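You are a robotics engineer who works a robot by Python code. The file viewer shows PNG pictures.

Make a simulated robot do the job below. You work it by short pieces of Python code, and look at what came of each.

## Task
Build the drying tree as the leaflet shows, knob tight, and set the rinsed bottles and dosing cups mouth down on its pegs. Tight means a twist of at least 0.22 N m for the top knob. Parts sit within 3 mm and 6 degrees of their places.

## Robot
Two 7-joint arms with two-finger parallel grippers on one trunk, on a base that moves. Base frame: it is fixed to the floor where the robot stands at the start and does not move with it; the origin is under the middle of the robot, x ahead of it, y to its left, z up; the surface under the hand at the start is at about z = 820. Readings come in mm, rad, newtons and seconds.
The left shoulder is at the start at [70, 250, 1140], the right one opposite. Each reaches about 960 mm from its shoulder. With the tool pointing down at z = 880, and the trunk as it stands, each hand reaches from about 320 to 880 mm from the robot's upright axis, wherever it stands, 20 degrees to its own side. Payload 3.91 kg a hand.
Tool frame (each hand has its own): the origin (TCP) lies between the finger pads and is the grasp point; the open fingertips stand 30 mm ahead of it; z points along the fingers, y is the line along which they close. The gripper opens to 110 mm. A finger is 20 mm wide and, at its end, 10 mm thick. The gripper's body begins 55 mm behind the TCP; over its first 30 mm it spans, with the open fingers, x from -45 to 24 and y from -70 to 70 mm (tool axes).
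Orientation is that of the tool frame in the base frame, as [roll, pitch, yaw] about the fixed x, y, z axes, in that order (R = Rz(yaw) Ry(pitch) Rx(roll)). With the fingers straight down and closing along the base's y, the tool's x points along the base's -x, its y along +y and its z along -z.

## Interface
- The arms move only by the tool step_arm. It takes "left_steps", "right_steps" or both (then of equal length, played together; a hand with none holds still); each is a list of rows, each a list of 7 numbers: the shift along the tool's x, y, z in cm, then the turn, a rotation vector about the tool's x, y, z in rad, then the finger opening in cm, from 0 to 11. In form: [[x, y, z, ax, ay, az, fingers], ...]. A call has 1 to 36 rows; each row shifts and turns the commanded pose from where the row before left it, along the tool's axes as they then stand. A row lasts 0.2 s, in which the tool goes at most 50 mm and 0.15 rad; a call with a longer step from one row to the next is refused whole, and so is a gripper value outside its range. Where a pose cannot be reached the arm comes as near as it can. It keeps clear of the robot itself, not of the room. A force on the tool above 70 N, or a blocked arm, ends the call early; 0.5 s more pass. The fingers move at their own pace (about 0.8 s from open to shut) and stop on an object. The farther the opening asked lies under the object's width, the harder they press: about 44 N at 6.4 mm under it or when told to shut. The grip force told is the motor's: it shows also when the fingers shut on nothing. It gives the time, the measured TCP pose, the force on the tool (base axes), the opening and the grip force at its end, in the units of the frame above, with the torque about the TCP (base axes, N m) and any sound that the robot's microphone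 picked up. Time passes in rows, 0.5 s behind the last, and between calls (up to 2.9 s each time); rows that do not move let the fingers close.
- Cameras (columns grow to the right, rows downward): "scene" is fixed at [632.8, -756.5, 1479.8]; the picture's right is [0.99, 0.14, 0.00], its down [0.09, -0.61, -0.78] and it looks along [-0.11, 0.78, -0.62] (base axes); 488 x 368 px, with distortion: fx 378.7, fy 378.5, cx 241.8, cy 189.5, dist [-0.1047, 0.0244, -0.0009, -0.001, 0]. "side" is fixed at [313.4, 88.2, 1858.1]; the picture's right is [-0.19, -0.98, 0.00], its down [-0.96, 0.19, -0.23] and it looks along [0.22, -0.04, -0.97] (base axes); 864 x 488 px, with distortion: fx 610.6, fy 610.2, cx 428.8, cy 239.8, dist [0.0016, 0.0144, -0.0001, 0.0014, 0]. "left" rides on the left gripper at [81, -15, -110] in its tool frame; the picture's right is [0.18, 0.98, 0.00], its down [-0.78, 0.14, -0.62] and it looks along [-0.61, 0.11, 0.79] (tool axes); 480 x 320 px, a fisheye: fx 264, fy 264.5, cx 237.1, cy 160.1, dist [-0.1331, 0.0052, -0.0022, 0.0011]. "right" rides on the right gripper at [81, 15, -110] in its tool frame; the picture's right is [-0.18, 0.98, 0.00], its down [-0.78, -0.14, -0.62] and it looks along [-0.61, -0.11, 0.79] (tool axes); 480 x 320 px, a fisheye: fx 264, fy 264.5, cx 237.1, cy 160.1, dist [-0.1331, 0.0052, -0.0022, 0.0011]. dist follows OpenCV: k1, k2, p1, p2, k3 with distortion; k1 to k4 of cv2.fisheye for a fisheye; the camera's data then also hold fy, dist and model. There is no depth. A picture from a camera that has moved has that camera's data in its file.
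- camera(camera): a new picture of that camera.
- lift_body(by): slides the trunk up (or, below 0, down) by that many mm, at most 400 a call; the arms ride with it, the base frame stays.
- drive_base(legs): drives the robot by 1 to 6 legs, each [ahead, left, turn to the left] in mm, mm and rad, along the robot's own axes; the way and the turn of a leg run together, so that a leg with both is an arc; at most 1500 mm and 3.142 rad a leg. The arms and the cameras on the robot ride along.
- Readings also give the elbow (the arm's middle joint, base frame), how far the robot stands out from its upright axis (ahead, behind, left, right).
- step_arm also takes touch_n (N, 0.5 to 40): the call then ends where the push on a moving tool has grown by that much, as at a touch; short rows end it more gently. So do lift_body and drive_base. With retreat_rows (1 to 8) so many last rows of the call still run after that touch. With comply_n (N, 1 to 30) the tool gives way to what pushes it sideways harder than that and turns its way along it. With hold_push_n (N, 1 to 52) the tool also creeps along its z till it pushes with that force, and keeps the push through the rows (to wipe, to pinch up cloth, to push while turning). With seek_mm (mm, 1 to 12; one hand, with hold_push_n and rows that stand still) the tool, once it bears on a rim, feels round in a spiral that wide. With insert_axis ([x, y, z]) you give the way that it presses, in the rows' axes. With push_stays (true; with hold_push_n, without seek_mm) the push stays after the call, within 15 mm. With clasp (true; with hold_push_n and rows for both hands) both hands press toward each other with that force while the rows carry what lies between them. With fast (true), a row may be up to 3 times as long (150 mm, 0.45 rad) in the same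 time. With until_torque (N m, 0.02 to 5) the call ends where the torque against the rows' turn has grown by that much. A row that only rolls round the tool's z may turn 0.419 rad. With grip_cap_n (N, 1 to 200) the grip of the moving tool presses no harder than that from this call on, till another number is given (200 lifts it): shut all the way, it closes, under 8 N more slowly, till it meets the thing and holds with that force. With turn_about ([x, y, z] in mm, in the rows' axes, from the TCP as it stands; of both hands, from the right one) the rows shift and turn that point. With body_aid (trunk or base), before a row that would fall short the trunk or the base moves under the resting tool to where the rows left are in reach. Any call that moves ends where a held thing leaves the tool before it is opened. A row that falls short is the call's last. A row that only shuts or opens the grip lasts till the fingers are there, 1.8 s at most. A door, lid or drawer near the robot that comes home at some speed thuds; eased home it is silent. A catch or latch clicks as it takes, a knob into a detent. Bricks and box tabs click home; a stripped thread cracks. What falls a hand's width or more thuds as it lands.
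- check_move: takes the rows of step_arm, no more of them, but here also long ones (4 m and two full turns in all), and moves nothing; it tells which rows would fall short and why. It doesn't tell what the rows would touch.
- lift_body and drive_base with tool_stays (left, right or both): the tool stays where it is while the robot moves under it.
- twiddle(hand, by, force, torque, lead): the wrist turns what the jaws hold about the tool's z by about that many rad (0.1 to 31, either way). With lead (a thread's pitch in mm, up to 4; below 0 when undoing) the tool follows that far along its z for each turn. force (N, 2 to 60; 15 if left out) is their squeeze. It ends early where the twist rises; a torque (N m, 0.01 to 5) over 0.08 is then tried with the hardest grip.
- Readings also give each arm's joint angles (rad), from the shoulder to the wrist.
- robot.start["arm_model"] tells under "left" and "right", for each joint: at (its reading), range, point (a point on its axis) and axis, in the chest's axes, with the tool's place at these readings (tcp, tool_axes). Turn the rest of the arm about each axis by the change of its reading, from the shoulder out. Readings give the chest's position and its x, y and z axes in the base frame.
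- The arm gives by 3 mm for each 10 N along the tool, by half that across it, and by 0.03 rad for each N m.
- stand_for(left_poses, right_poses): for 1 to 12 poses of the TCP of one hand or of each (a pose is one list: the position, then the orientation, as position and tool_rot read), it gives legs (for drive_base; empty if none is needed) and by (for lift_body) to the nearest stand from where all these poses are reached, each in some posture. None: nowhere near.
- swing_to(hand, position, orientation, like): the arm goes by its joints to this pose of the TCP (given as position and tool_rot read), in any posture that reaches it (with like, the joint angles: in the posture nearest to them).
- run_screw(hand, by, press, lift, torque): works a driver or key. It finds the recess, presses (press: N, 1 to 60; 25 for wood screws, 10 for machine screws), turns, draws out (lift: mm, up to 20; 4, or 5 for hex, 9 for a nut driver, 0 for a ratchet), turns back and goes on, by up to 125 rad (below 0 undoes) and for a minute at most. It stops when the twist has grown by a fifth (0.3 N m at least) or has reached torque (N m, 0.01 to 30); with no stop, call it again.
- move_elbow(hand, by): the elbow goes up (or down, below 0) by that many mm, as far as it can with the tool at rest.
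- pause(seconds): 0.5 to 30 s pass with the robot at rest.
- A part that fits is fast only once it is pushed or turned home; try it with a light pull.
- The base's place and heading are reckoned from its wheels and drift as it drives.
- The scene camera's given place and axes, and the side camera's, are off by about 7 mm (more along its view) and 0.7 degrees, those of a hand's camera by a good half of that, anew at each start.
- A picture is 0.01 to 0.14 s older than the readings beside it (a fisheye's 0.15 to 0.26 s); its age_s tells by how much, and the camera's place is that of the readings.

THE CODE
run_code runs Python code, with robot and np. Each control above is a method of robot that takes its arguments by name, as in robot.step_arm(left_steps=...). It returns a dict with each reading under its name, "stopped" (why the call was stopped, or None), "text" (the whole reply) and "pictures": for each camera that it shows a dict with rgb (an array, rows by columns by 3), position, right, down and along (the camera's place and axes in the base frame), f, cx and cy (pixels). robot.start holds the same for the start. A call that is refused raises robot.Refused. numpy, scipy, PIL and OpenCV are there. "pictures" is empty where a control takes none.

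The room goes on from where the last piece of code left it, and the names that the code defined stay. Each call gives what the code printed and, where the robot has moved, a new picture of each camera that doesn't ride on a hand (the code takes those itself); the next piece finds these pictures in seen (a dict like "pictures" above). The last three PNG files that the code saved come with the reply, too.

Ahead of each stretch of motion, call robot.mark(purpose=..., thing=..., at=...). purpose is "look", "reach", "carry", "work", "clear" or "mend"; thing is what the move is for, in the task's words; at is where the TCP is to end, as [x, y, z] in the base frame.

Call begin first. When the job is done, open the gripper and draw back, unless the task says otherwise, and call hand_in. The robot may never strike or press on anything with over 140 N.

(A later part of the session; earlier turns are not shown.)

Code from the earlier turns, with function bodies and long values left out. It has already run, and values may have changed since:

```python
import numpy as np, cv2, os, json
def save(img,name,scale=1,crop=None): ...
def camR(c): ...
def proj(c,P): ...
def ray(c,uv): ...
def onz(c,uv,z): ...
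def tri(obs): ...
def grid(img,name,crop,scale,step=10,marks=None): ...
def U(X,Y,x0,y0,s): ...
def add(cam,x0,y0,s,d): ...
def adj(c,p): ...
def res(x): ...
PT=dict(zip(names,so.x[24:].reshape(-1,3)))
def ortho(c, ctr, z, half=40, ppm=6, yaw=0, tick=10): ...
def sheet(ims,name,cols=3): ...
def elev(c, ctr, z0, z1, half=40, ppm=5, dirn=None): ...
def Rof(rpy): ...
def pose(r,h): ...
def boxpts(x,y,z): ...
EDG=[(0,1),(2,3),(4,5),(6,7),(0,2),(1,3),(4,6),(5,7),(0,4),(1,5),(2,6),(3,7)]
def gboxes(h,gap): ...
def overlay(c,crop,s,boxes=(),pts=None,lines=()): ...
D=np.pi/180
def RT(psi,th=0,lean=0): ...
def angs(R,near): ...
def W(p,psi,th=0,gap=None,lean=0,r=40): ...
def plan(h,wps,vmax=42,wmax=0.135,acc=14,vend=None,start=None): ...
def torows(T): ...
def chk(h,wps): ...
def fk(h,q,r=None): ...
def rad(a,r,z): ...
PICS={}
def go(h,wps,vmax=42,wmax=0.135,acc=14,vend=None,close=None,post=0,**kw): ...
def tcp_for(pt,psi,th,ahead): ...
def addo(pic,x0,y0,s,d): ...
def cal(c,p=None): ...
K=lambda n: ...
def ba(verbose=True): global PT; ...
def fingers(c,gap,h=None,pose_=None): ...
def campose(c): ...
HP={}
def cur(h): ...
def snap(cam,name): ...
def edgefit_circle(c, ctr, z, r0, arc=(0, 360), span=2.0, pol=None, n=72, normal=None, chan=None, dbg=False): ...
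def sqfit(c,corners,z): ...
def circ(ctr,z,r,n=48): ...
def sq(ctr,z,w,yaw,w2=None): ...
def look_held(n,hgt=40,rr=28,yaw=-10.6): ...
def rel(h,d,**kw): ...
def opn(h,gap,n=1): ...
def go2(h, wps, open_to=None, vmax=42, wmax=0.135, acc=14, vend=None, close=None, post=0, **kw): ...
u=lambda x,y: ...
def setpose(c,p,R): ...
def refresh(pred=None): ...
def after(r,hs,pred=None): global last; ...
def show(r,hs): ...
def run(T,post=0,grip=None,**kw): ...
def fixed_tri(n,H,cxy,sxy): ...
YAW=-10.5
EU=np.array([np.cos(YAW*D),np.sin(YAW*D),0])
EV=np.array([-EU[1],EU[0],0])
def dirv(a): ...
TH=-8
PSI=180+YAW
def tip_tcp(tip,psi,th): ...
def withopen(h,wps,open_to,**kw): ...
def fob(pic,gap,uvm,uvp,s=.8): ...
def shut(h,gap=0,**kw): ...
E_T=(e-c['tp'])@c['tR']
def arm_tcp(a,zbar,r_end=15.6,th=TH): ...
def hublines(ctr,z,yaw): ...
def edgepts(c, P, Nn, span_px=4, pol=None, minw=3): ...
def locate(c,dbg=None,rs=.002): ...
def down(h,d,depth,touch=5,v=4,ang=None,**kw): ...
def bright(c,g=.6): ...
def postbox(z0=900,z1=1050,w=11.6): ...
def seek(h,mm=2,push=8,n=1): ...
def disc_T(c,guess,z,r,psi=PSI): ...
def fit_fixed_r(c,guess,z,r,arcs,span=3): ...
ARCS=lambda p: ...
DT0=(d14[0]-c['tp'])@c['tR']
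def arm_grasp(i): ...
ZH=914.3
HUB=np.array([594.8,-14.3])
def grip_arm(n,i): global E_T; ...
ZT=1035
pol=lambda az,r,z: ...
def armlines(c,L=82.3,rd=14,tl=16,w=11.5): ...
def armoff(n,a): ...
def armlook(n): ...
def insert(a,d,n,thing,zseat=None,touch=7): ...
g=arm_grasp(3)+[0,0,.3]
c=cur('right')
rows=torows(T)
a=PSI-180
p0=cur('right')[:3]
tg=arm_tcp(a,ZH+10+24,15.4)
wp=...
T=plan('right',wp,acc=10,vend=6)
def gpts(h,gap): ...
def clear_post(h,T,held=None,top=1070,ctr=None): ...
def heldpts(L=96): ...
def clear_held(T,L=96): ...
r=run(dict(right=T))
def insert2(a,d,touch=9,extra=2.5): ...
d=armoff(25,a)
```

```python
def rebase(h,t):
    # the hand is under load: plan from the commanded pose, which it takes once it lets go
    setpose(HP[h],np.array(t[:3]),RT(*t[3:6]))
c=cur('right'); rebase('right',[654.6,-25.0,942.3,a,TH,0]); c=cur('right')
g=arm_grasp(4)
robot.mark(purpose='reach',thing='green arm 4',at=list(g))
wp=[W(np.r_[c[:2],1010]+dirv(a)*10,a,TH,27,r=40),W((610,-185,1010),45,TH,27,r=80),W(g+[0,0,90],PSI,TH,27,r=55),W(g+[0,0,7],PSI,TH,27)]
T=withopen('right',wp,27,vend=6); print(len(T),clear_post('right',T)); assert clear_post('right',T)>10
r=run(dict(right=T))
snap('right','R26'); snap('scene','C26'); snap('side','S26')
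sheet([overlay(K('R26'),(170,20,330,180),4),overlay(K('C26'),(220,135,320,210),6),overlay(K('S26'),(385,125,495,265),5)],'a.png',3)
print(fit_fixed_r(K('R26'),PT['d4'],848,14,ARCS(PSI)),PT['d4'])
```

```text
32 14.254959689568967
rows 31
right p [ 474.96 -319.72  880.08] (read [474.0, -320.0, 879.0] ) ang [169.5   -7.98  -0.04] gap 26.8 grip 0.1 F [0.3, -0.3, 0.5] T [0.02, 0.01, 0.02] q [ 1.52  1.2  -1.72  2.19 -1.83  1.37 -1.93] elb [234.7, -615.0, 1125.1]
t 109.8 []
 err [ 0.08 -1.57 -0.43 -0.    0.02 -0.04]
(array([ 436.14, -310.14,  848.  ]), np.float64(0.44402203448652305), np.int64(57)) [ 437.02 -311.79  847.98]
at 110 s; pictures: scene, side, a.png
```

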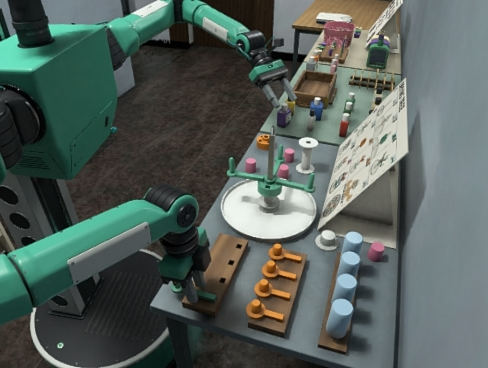

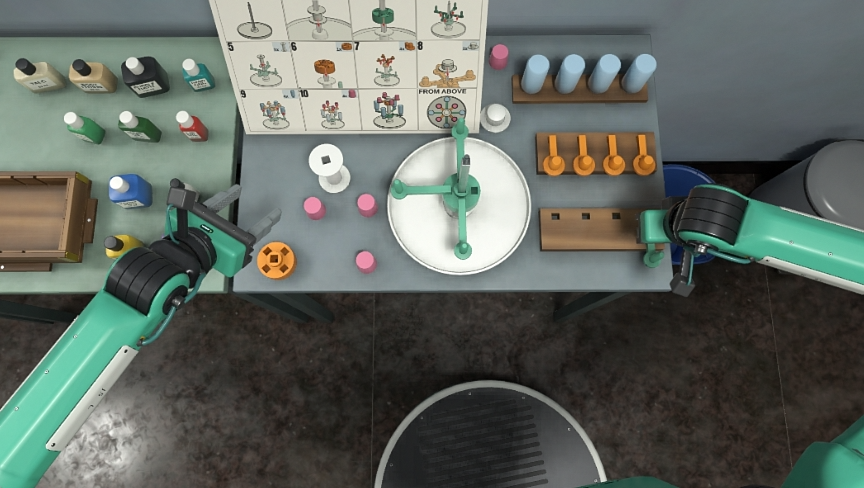

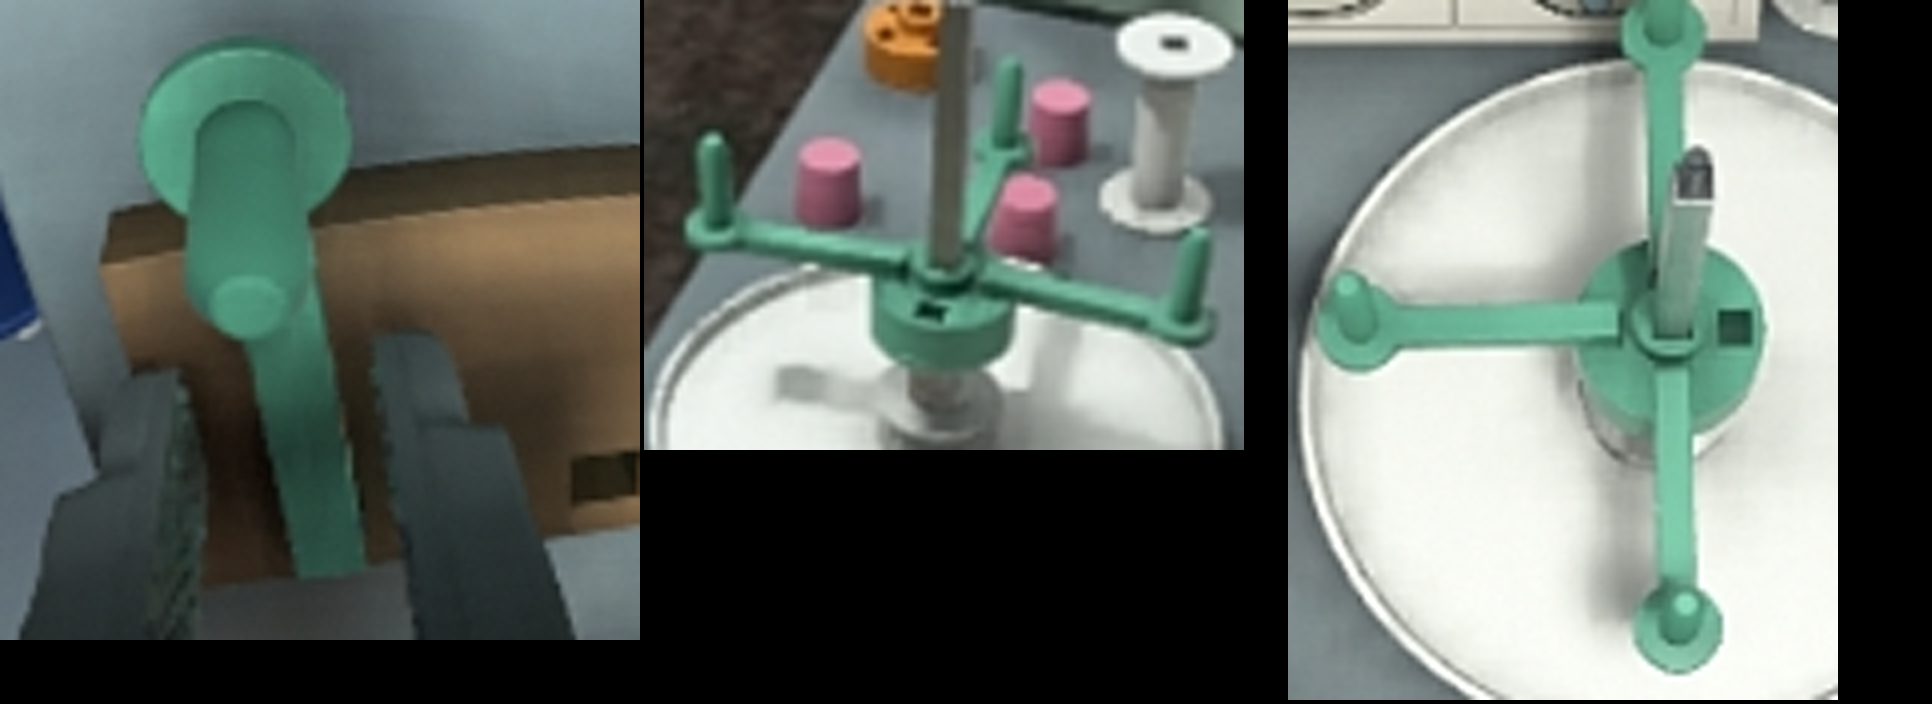

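```python
sR=onz(K('S26'),U(447,327,385,125,5),ZH); print('right socket',sR, 'nominal',np.r_[HUB,ZH]+dirv(YAW-90)*20.5)
g=np.array([436.14,-310.14,848])-RT(PSI,TH)@(DT0*[1,0,1]); g[2]=873.0; print(g)
r=go('right',[W(g,PSI,TH,27)],vmax=6)
grip_arm(27,4)
a=PSI-270+1; p0=cur('right')[:3]; tg=arm_tcp(a,ZH+10+24,15.4)
robot.mark(purpose='carry',thing='green arm 4',at=list(arm_tcp(a,ZH+10)))
wp=[W(p0+[0,0,30],PSI,TH,r=1),W(np.r_[p0[:2],975],PSI-25,TH,r=50),W((545,-215,1005),15,TH,r=60),W(np.r_[tg[:2],1000]+dirv(a)*14,a,TH,r=35),W(tg,a,TH)]
print(chk('right',wp)['text'])
T=plan('right',wp,acc=10,vend=6,wmax=.2); print(len(T),clear_post('right',T),clear_held(T))
assert clear_post('right',T)>10 and min(clear_held(T))>4
r=run(dict(right=T),fast=True)
armlook(28); d=armoff(28,a)
```

```text
right socket [591.74 -35.76 914.3 ] nominal [591.06 -34.46 914.3 ]
[ 473.27 -317.02  873.  ]
rows 2
right p [ 473.99 -316.42  872.66] (read [472.4, -316.5, 872.2] ) ang [169.54  -7.96   0.01] gap 26.8 grip 0.1 F [0.2, 0.4, -0.2] T [0.0, 0.01, 0.0] q [ 1.51  1.18 -1.73  2.2  -1.85  1.36 -1.91] elb [239.3, -614.2, 1125.2]
t 111.2 []
 err [ 0.71  0.6  -0.34  0.04  0.04  0.01]
right p [ 474.15 -316.84  871.98] (read [473.8, -317.3, 871.4] ) ang [169.45  -7.9    0.04] gap 10.6 grip 44.3 F [-0.5, -2.9, 0.2] T [-0.08, -0.02, -0.11] q [ 1.51  1.18 -1.73  2.2  -1.85  1.36 -1.91] elb [238.4, -611.4, 1123.0]
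t 111.8 []
disc (array([ 437.92, -309.36,  848.  ]), np.float64(0.2435621044251975), np.int64(58)) [-1.1   1.21 -1.91]
every row is in reach
31 16.16964982547166 [306, 306, 306, 310, 310, 295, 277, 259, 242, 226, 213, 202, 191, 182, 176, 172, 170, 168, 166, 157, 140, 119, 98, 78, 60, 45, 33, 24, 15, 10, 8]
rows 30
right p [584.19 -73.26 970.19] (read [582.1, -73.3, 969.3] ) ang [-99.29  -8.05  -0.07] gap 10.6 grip 44.1 F [0.5, -0.6, -0.1] T [0.02, -0.01, 0.04] q [ 1.73  0.53 -1.72  1.75 -1.42  1.34  2.92] elb [421.8, -437.3, 1190.8]
t 118.9 []
 err [-0.65  0.54  0.6   0.21 -0.05 -0.07]
bar end [591.42 -28.89 948.94] radius 14.980727297721305
locate [-0.83  1.9   1.17] [-0.46  0.37  0.  ] n 113 med 0.053082566723068825
to go [  1.81  -2.32 -25.42] radial 1.9909366640605215 tang 2.168643446971098
at 119 s; pictures: scene, side, a.png
```

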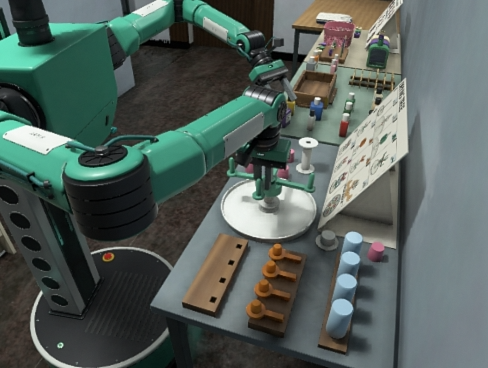

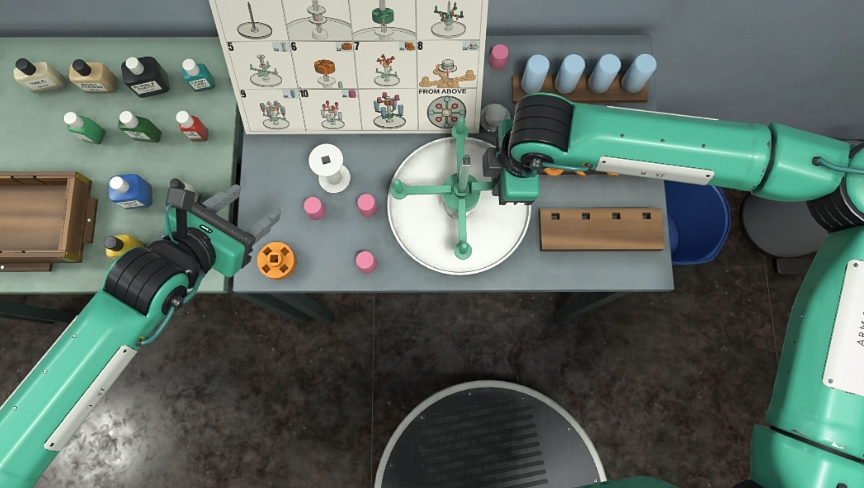

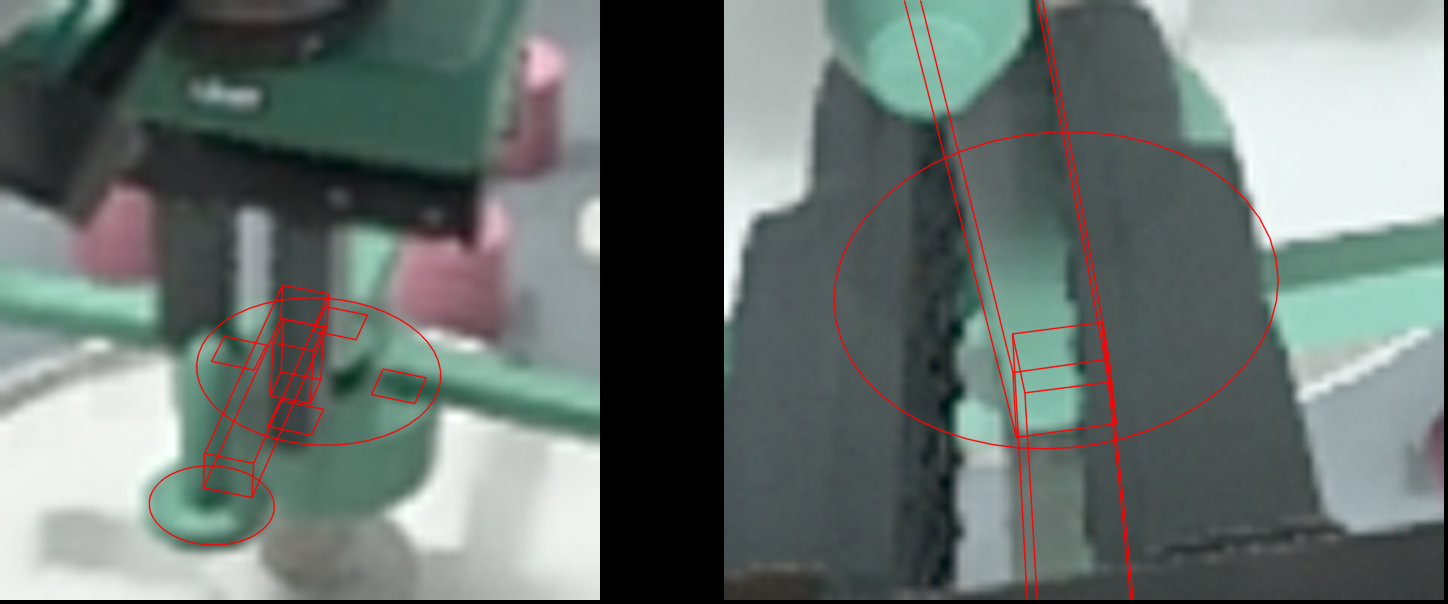

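```python
B,ln=armlines(PICS['R28']); ln+=hublines(HUB,ZH,YAW+1)
sheet([overlay(K('S28'),(440,165,500,215),14),overlay(K('S28'),(440,165,500,215),14,boxes=B[:1],lines=ln)],'a.png',2)
```

```text
at 119 s; pictures: a.png
```

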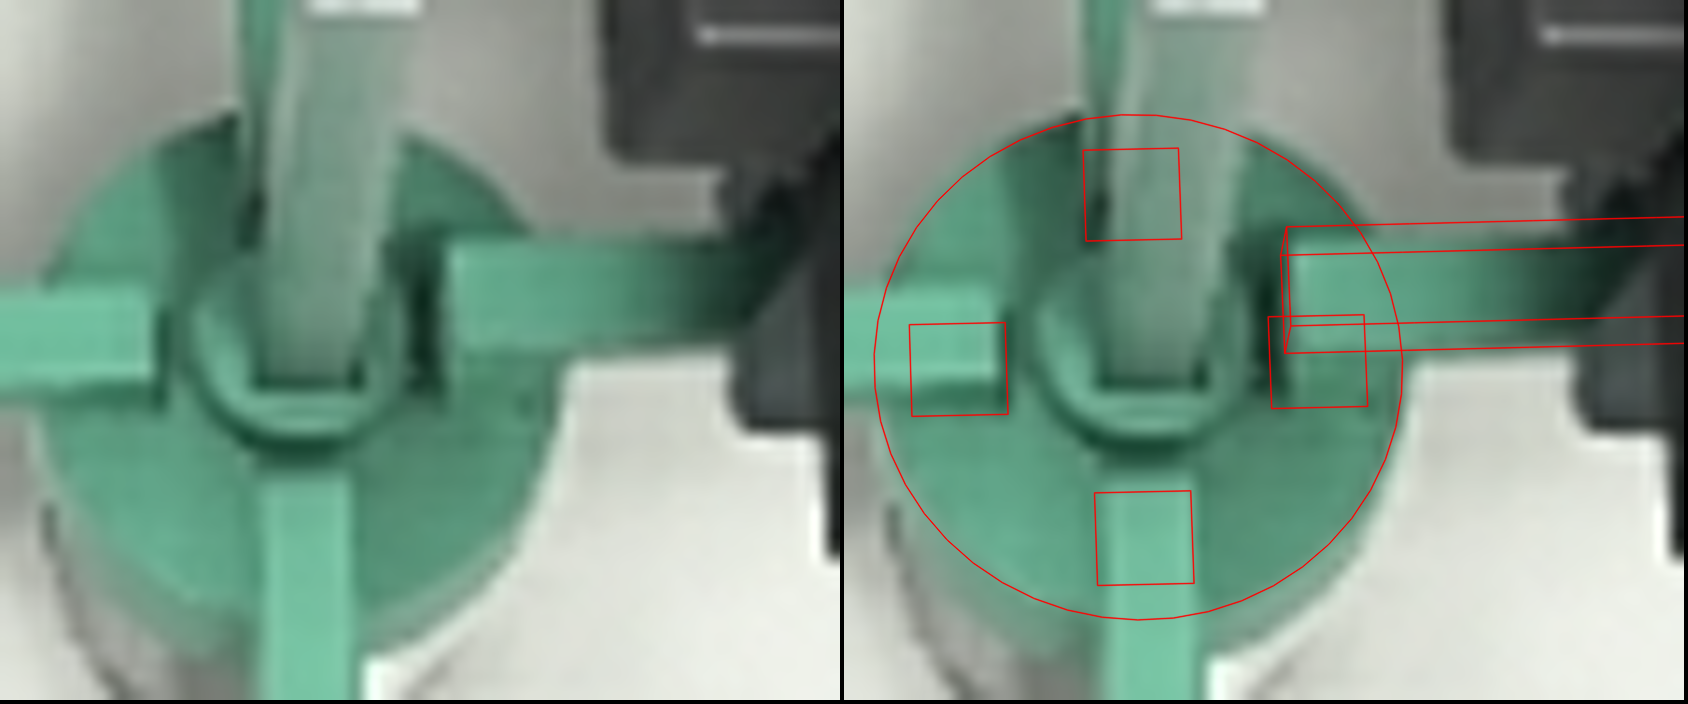

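```python
d=dirv(a)*1.1+dirv(a+90)*2.7; d[2]=-25.0
left=insert2(a,d)
armlook(29); d=armoff(29,a)
```

```text
rows 12
right p [586.48 -74.19 944.22] (read [584.2, -73.8, 945.4] ) ang [-99.56  -8.19  -0.02] gap 10.6 grip 43.8 F [0.9, -1.3, 4.9] T [0.18, -0.05, -0.06] q [ 1.69  0.53 -1.74  1.74 -1.46  1.3   2.92] elb [422.3, -436.2, 1177.5]
t 121.6 []
 err [-0.2   0.6   1.53 -0.06 -0.19 -0.02]
left to seat -0.9661878170275031
bar end [593.94 -29.82 923.08] radius 15.53955455988591
locate [-0.61 -0.06  2.14] [-0.13  0.37  0.  ] n 121 med 0.03668772021384084
to go [-0.93  0.43 -0.78] radial -0.2725082544971546 tang -0.9913832146192908
at 122 s; pictures: scene, side, a.png
```

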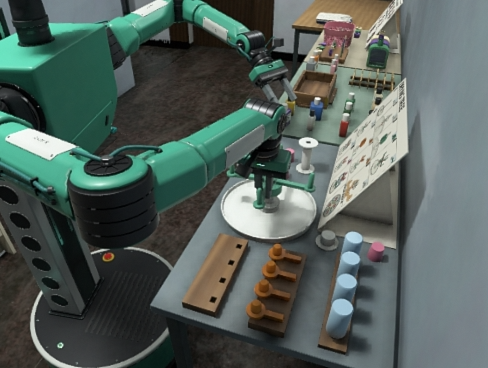

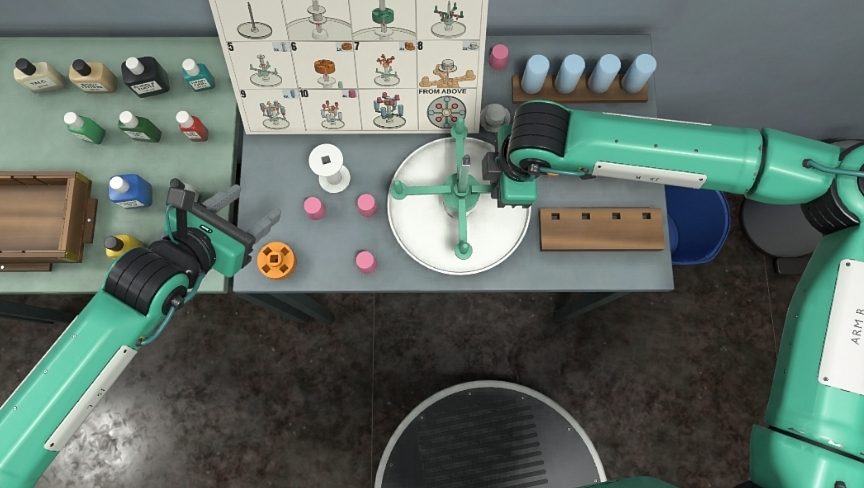

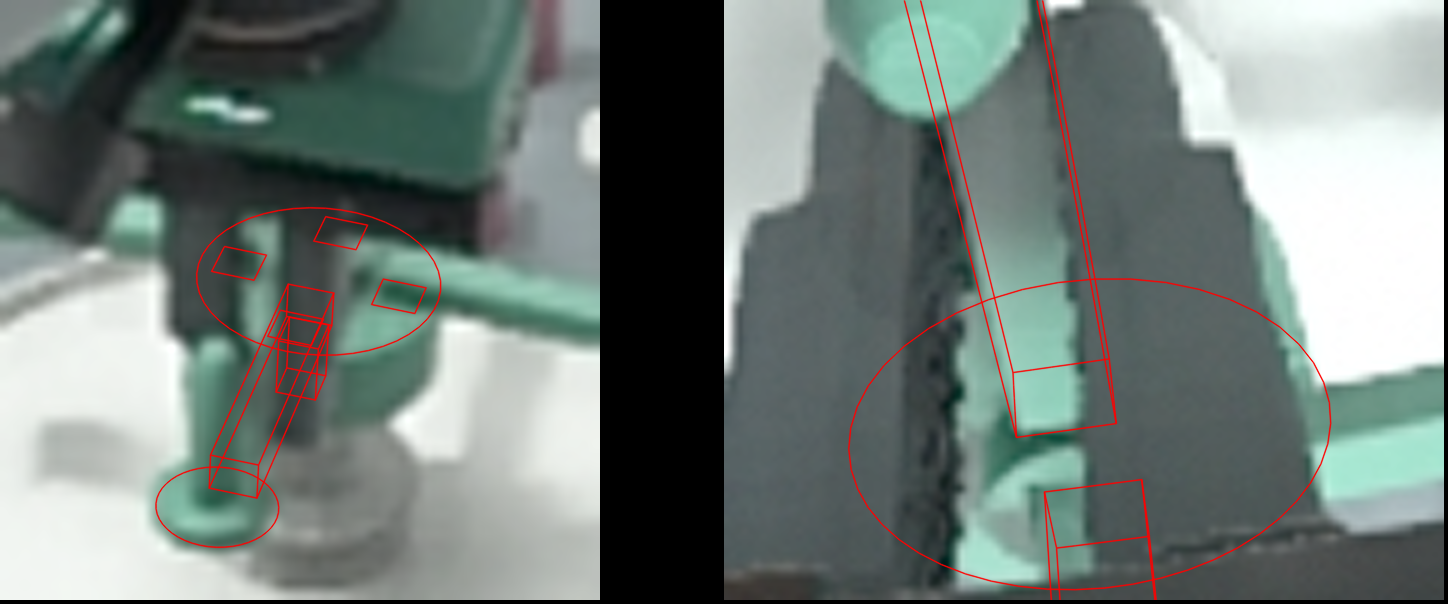

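```python
sheet([ortho(K('S29'),PT['long2'],PT['long2'][2],35,6,YAW*D)],'b.png')
rebase('right',[586.2,-74.6,943.0,a,TH,0]); c=cur('right')
fo=lambda i:PT['f1']+(-EV*52.1)*(i-1)
og=lambda i:np.r_[(fo(i)-EU*25)[:2],873.0]
wp=[W(np.r_[c[:2],1015]+dirv(a)*14,a,TH,27,r=35),W((625,-190,1015),-20,-5,27,r=50),W(og(1)+[0,0,120],120,0,27,r=40),W(og(1)+[0,0,50],PSI,0,27)]
TR=withopen('right',wp,27,vend=8,wmax=.2); print(len(TR),clear_post('right',TR)); assert clear_post('right',TR)>10
gl=tcp_for([PT['long2'][0],PT['long2'][1],866],318,50,13); hov=gl-RT(318,50)[:,2]*65
TL=plan('left',[W(hov,318,50,46)],vmax=15,acc=5)
TL=np.vstack([np.repeat(TL[:1],len(TR)-len(TL),0),TL])
robot.mark(purpose='reach',thing='long spacer',at=list(gl))
r=run(dict(left=TL,right=TR),fast=True)
snap('left','L30'); snap('right','R30'); snap('side','S30'); snap('scene','C30')
save(overlay(K('L30'),(140,0,380,200),5,pts=[PT['long2']]),'a.png')
sheet([overlay(K('S30'),(385,110,535,265),5),overlay(K('R30'),(120,20,320,200),4)],'c.png',2)
```

```text
31 16.681312720592175
rows 30
left p [644.33 231.49 916.88] (read [643.9, 232.9, 918.3] ) ang [318.11  49.97   0.  ] gap 46.8 grip 0.1 F [-0.1, -0.4, -0.3] T [-0.01, -0.05, 0.05] q [ 1.79  1.01 -2.12  1.91 -1.91  0.34  0.4 ] elb [296.9, 580.1, 1178.5]
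right p [ 659.3  -194.67  923.39] (read [659.3, -194.8, 922.2] ) ang [169.32  -0.01   0.11] gap 26.6 grip 0.1 F [-0.4, -0.1, -0.7] T [-0.01, 0.01, -0.04] q [ 1.57  0.63 -1.63  1.51 -1.57  1.51 -2.06] elb [404.4, -469.5, 1134.2]
t 128.8 []
 err [ 0.51  0.76  0.74  0.11 -0.03  0.  ]
 err [-0.13 -0.25  0.39 -0.18 -0.01  0.11]
at 129 s; pictures: scene, side, b.png, a.png, c.png
```

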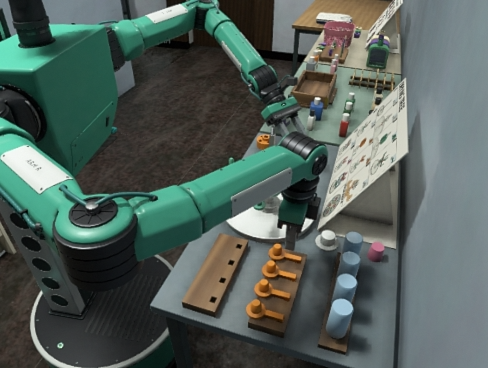

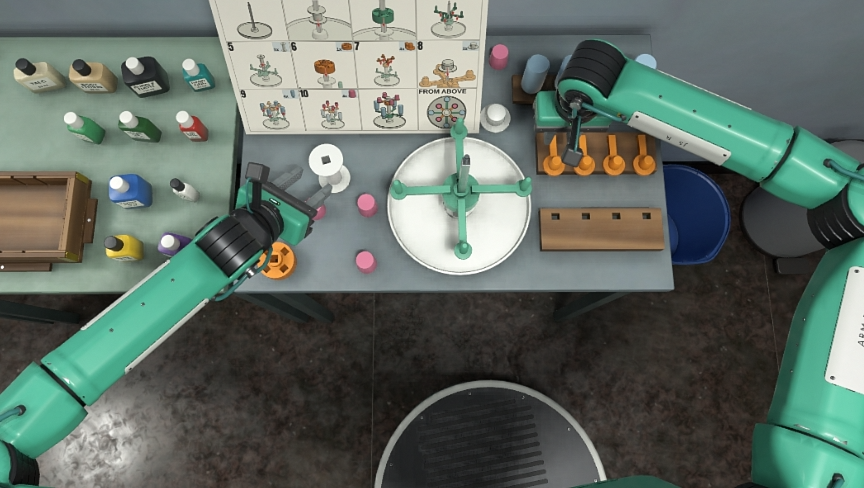

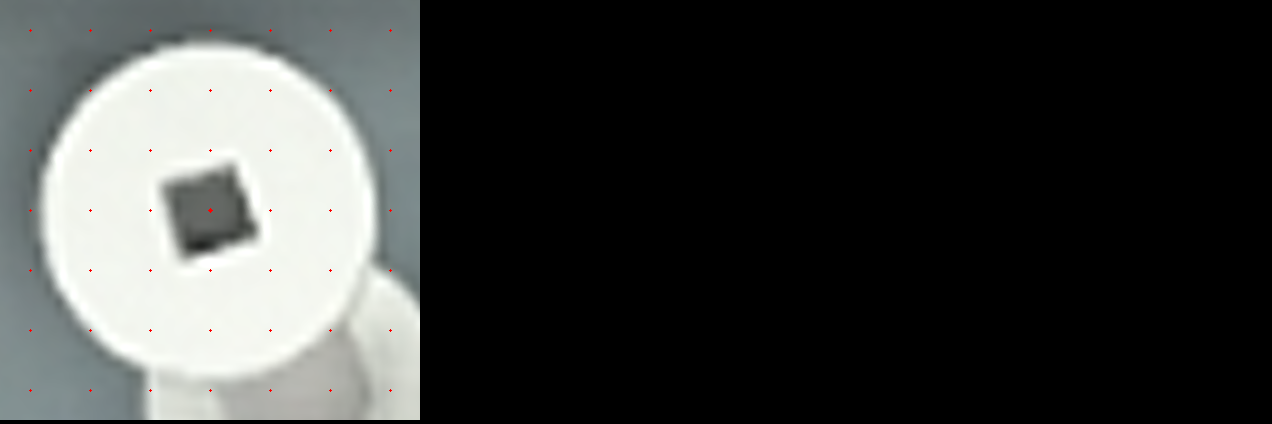

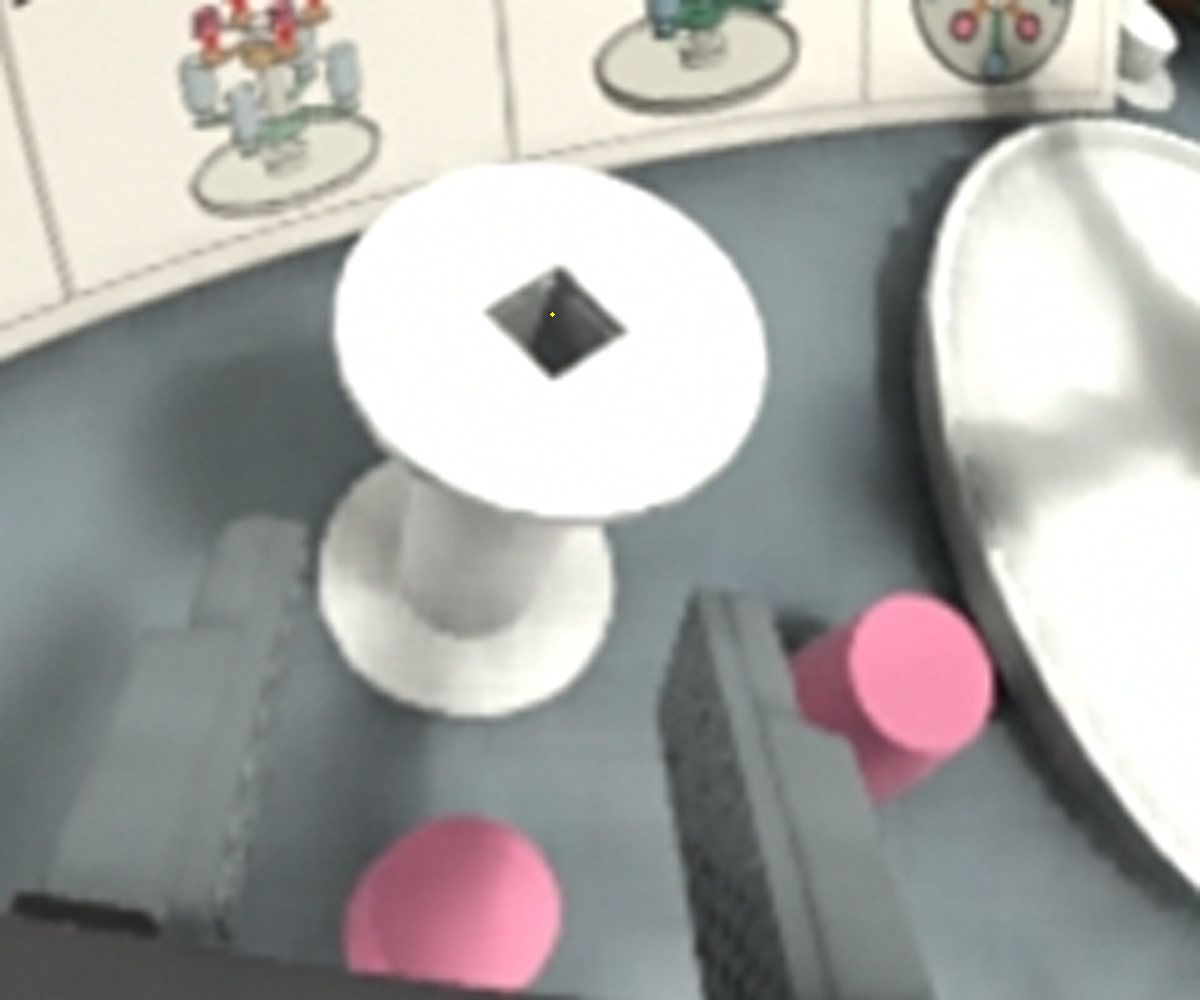

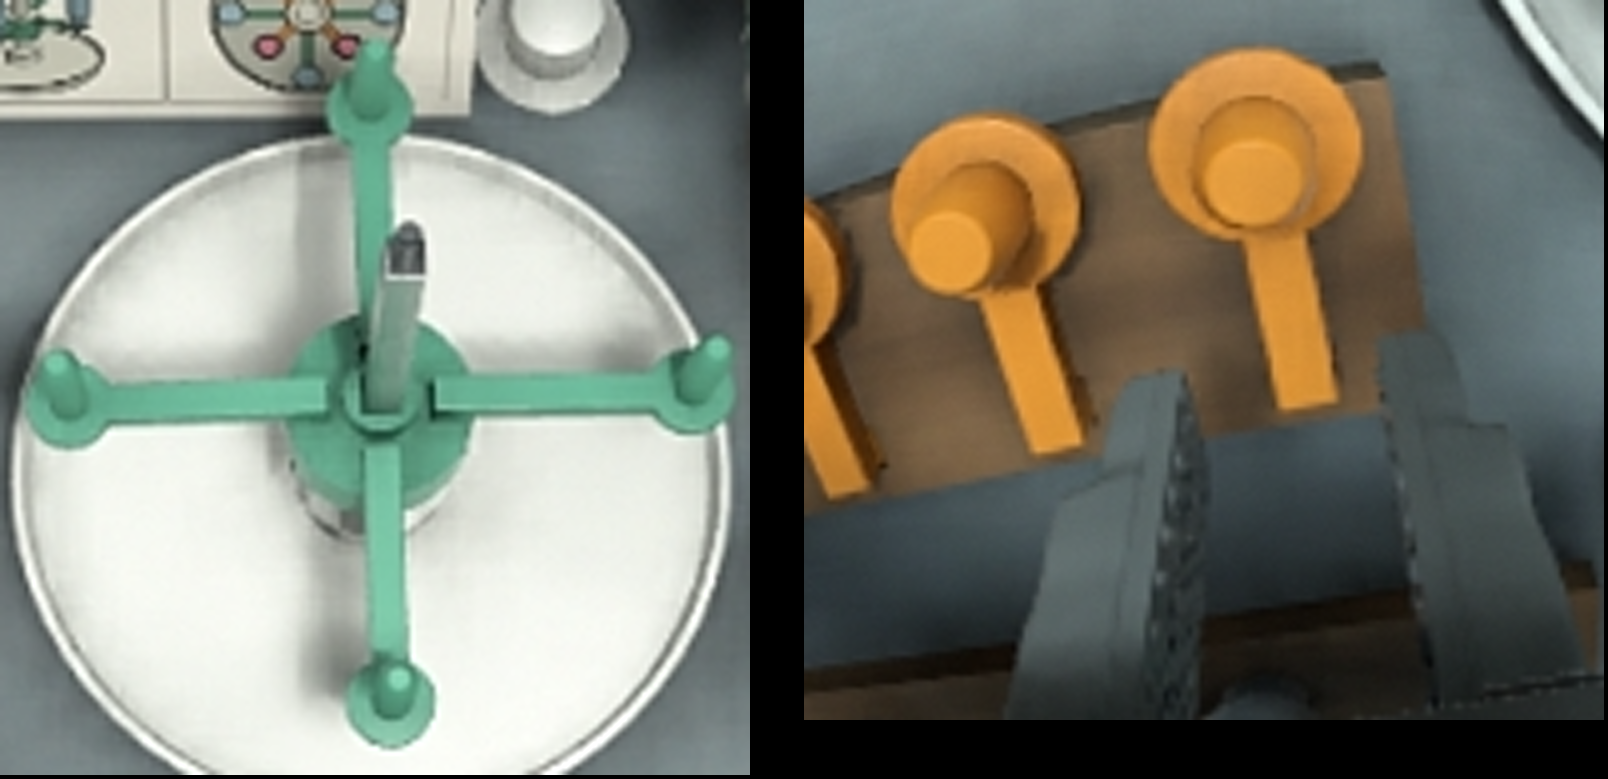

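```python
c=K('L30'); zt=PT['long2'][2]
m,ya,w=sqfit(c,[U(x,y,140,0,5) for x,y in((560,264),(628,330),(553,380),(485,312))],zt); print(m,ya,w,edgefit_circle(c,m,zt,28),edgefit_circle(c,m,823,28,arc=(60,230)))
m=m*.6+PT['long2'][:2]*.4
gl=tcp_for([m[0],m[1],866],318,50,13)
r=go('left',[W(gl,318,50,46)],vmax=20,acc=7,close=10,grip_cap_n=40)
snap('left','L31'); snap('side','S31')
save(overlay(K('L31'),(140,0,380,200),5),'a.png')
```

```text
[687.16 190.71] 6.586627986647724 13.018939408816605 (array([687.16, 190.85]), np.float64(27.831344065156127), np.float64(0.1000511664979058), np.int64(65)) (array([687.6 , 190.68]), np.float64(28.01298122314629), np.float64(0.1504129113810002), np.int64(72))
rows 7
left p [679.23 197.47 874.75] (read [680.7, 196.6, 874.0] ) ang [317.94  49.88  -0.12] gap 25.3 grip 43.7 F [0.1, 0.4, 0.2] T [0.02, 0.0, -0.03] q [ 1.66  0.86 -2.07  1.76 -2.03  0.29  0.51] elb [340.5, 544.3, 1158.4]
t 130.9 []
 err [-0.96  0.09  0.4  -0.06 -0.12 -0.12]
at 131 s; pictures: scene, side, a.png
```

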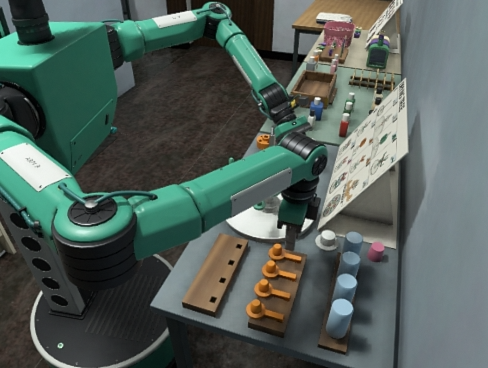

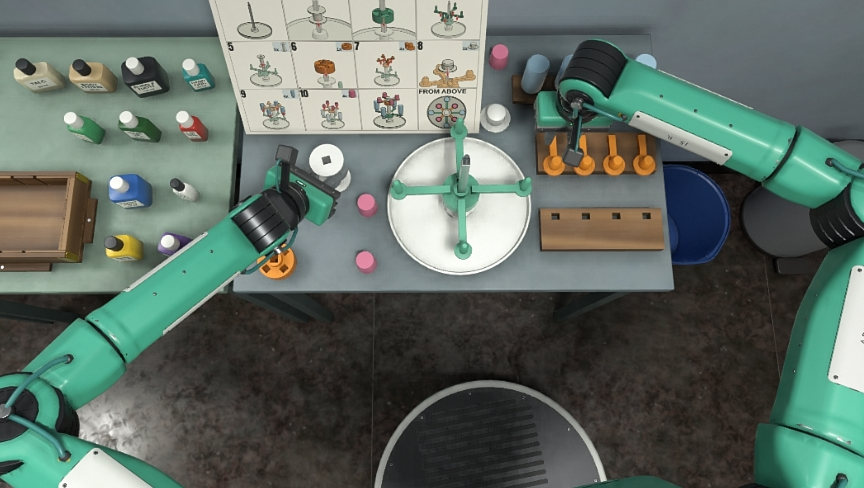

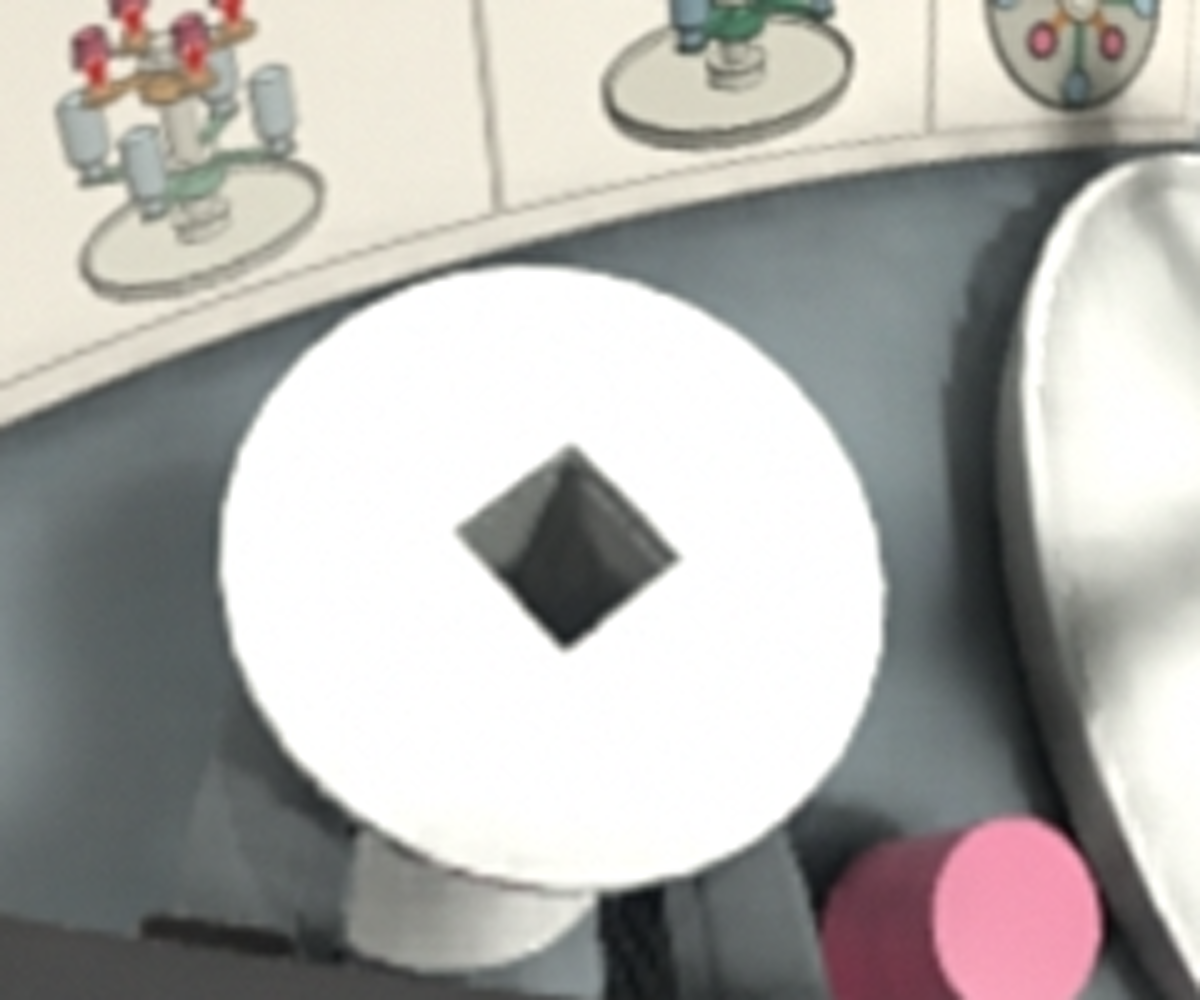

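```python
c=K('L31')
m,ya,w=sqfit(c,[U(x,y,140,0,5) for x,y in((572,441),(683,558),(565,654),(453,528))],zt); ef=edgefit_circle(c,m,zt,28); print(m,ya,w,ef)
INH=(np.r_[ef[0],zt]-c['tp'])@c['tR']; print(INH)
POST=np.array([594.7,-14.7]); cc=cur('left'); psi=cc[3]+(-10.3-ya); print(psi)
tgt=np.r_[POST,1069.5+7+94.4]-RT(psi,cc[4],cc[5])@INH; p0=cc[:3]
robot.mark(purpose='carry',thing='long spacer',at=list(tgt-[0,0,152]))
r=go('left',[W(p0+[-5,0,180],315,50,r=90),W(tgt+[30,75,14],psi,cc[4],lean=cc[5],r=45),W(tgt+[0,0,14],psi,cc[4],lean=cc[5],r=14),W(tgt,psi,cc[4],lean=cc[5])],vend=7)
H=look_held(32,94.4,28)
print(edgefit_circle(K('S32'),H,H[2],28))
x=locate(K('L32'),'b.png')
```

```text
[686.41 191.24] 6.2758308780827985 13.304145970572575 (array([686.41, 191.31]), np.float64(27.648568224977712), np.float64(0.09051346596161558), np.int64(72))
[ 36.38  -0.2  -18.29]
301.3664641606
rows 15
left p [ 590.63   -6.66 1130.71] (read [591.5, -5.0, 1130.9] ) ang [301.5   49.97  -0.23] gap 25.3 grip 44.1 F [-0.5, -0.3, -0.9] T [-0.01, -0.03, -0.01] q [ 2.13  0.58 -1.94  1.92 -1.44  0.54  0.38] elb [367.1, 457.9, 1314.7]
t 134.9 []
 err [ 1.07  0.09 -0.58  0.13  0.09 -0.11]
held [ 595.78  -14.53 1170.33] off [1.08 0.17]
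(array([596.79, -13.73]), np.float64(27.90342998466505), np.float64(0.1645201717087197), np.int64(59))
locate [ 0.58 -0.68  0.37] [-0.01 -0.01  0.  ] n 29 med 0.19589451653426104
at 135 s; pictures: scene, side, a.png, b.png
```

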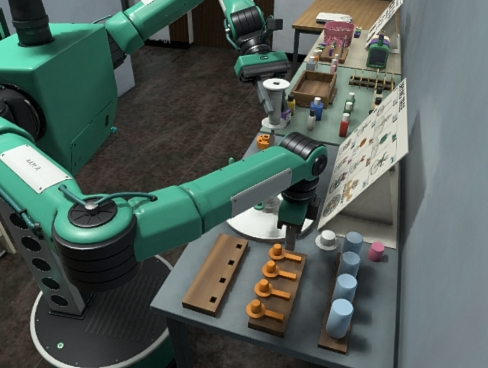

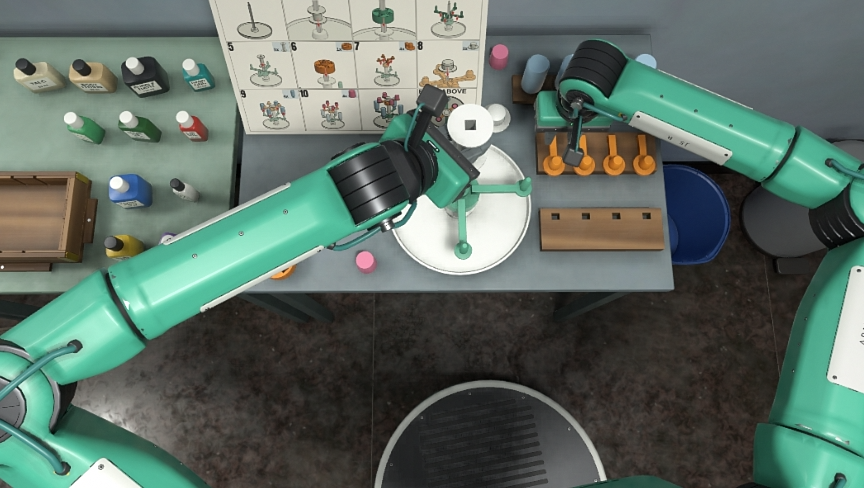

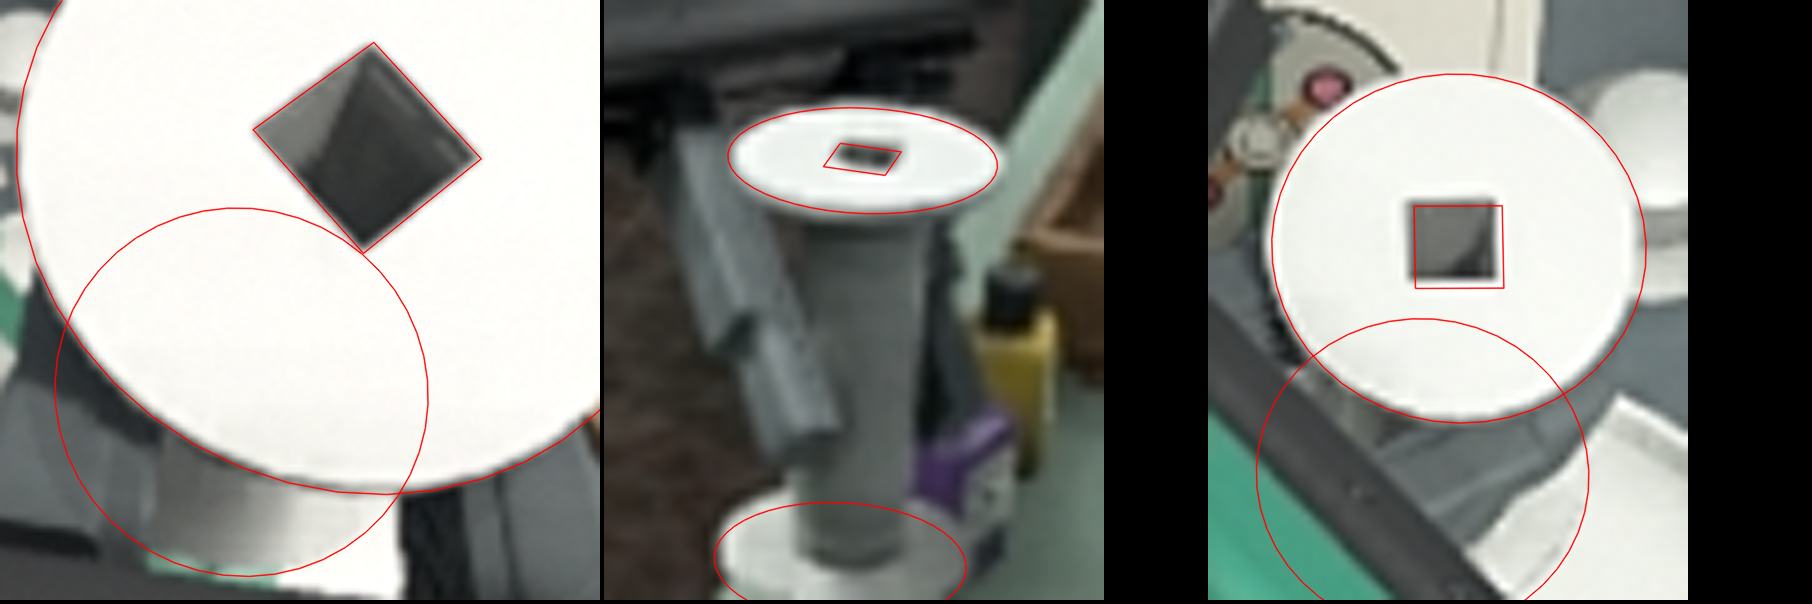

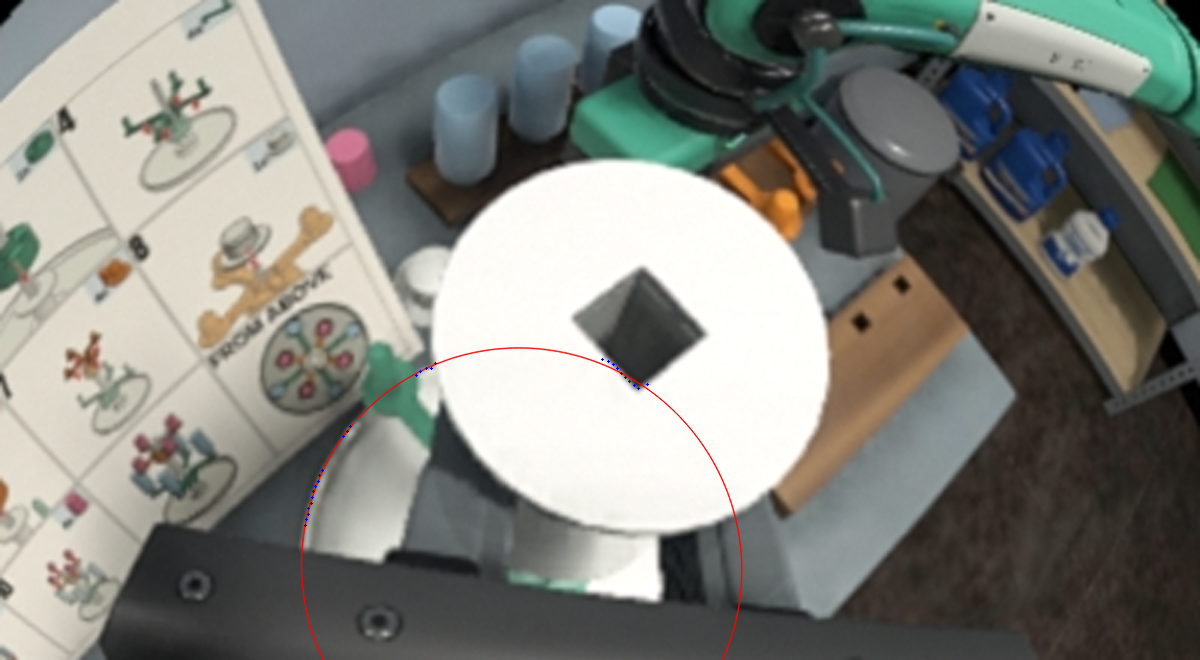

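```python
Hm=fixed_tri(32,H,(868,156),(1452,240))
ln=[circ(Hm,Hm[2],28),circ(Hm,Hm[2]-92,28),circ(Hm,Hm[2]-92,13),sq(POST,1049.5,11.6,YAW)]
sheet([overlay(bright(K('C32')),(252,75,298,150),11),overlay(bright(K('C32')),(252,75,298,150),11,lines=ln)],'a.png',2)
```

```text
(array([ 596.9 ,  -13.75, 1170.68]), [array([-0.,  0.]), array([-0., -0.])])
at 135 s; pictures: a.png
```

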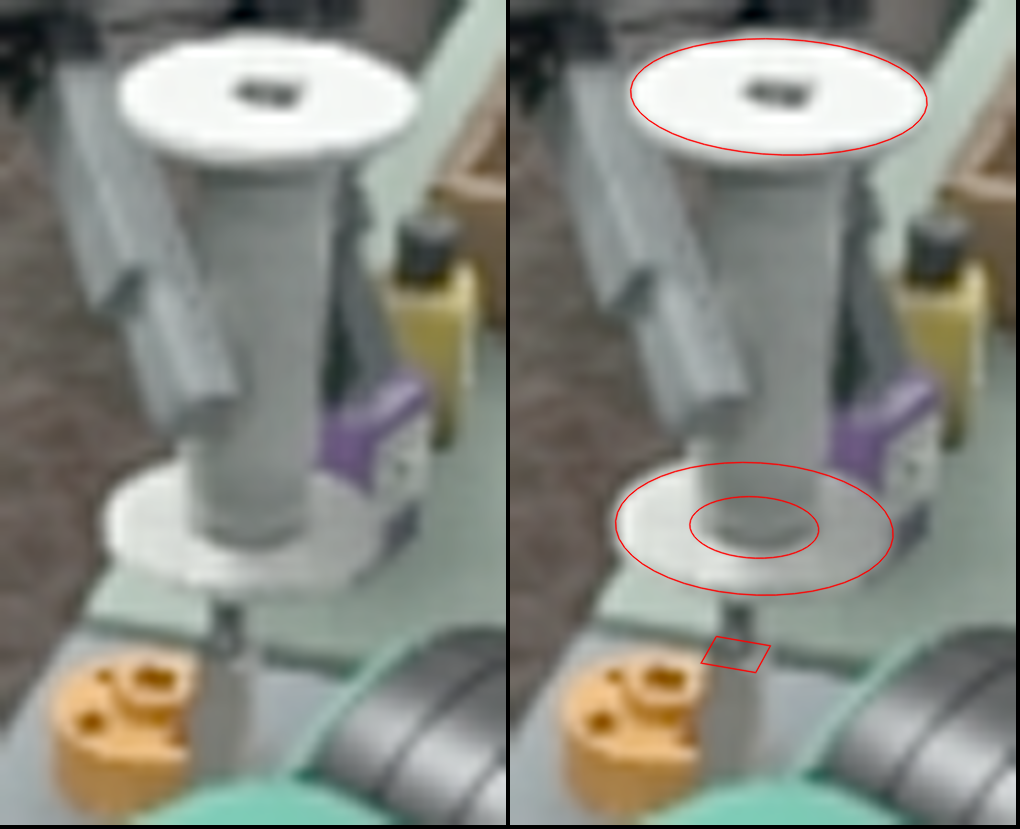

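```python
c=cur('left')
r=go('left',[W(c[:3]+[-2.1,-1.1,-2],c[3],c[4],lean=c[5],r=1.5),W(c[:3]+[-2.1,-1.2,-35],c[3],c[4],lean=c[5],r=5),W(c[:3]+[-2.0,-1.8,-157],c[3],c[4],lean=c[5])],vmax=6,wmax=.05,acc=3,vend=10,touch_n=9)
H=look_held(33,94.4,28)
```

```text
rows 27
left p [588.95  -6.62 979.05] (read [589.0, -6.5, 980.1] ) ang [301.62  50.    -0.03] gap 25.3 grip 43.8 F [1.8, 2.0, 6.8] T [0.04, 0.01, -0.03] q [ 1.88  0.56 -2.04  1.97 -2.05  0.41  0.77] elb [406.9, 444.5, 1234.9]
t 141.7 []
 err [0.32 1.84 5.34 0.12 0.04 0.19]
held [ 594.05  -14.49 1018.68] off [-0.65  0.21]
at 142 s; pictures: scene, side, a.png
```

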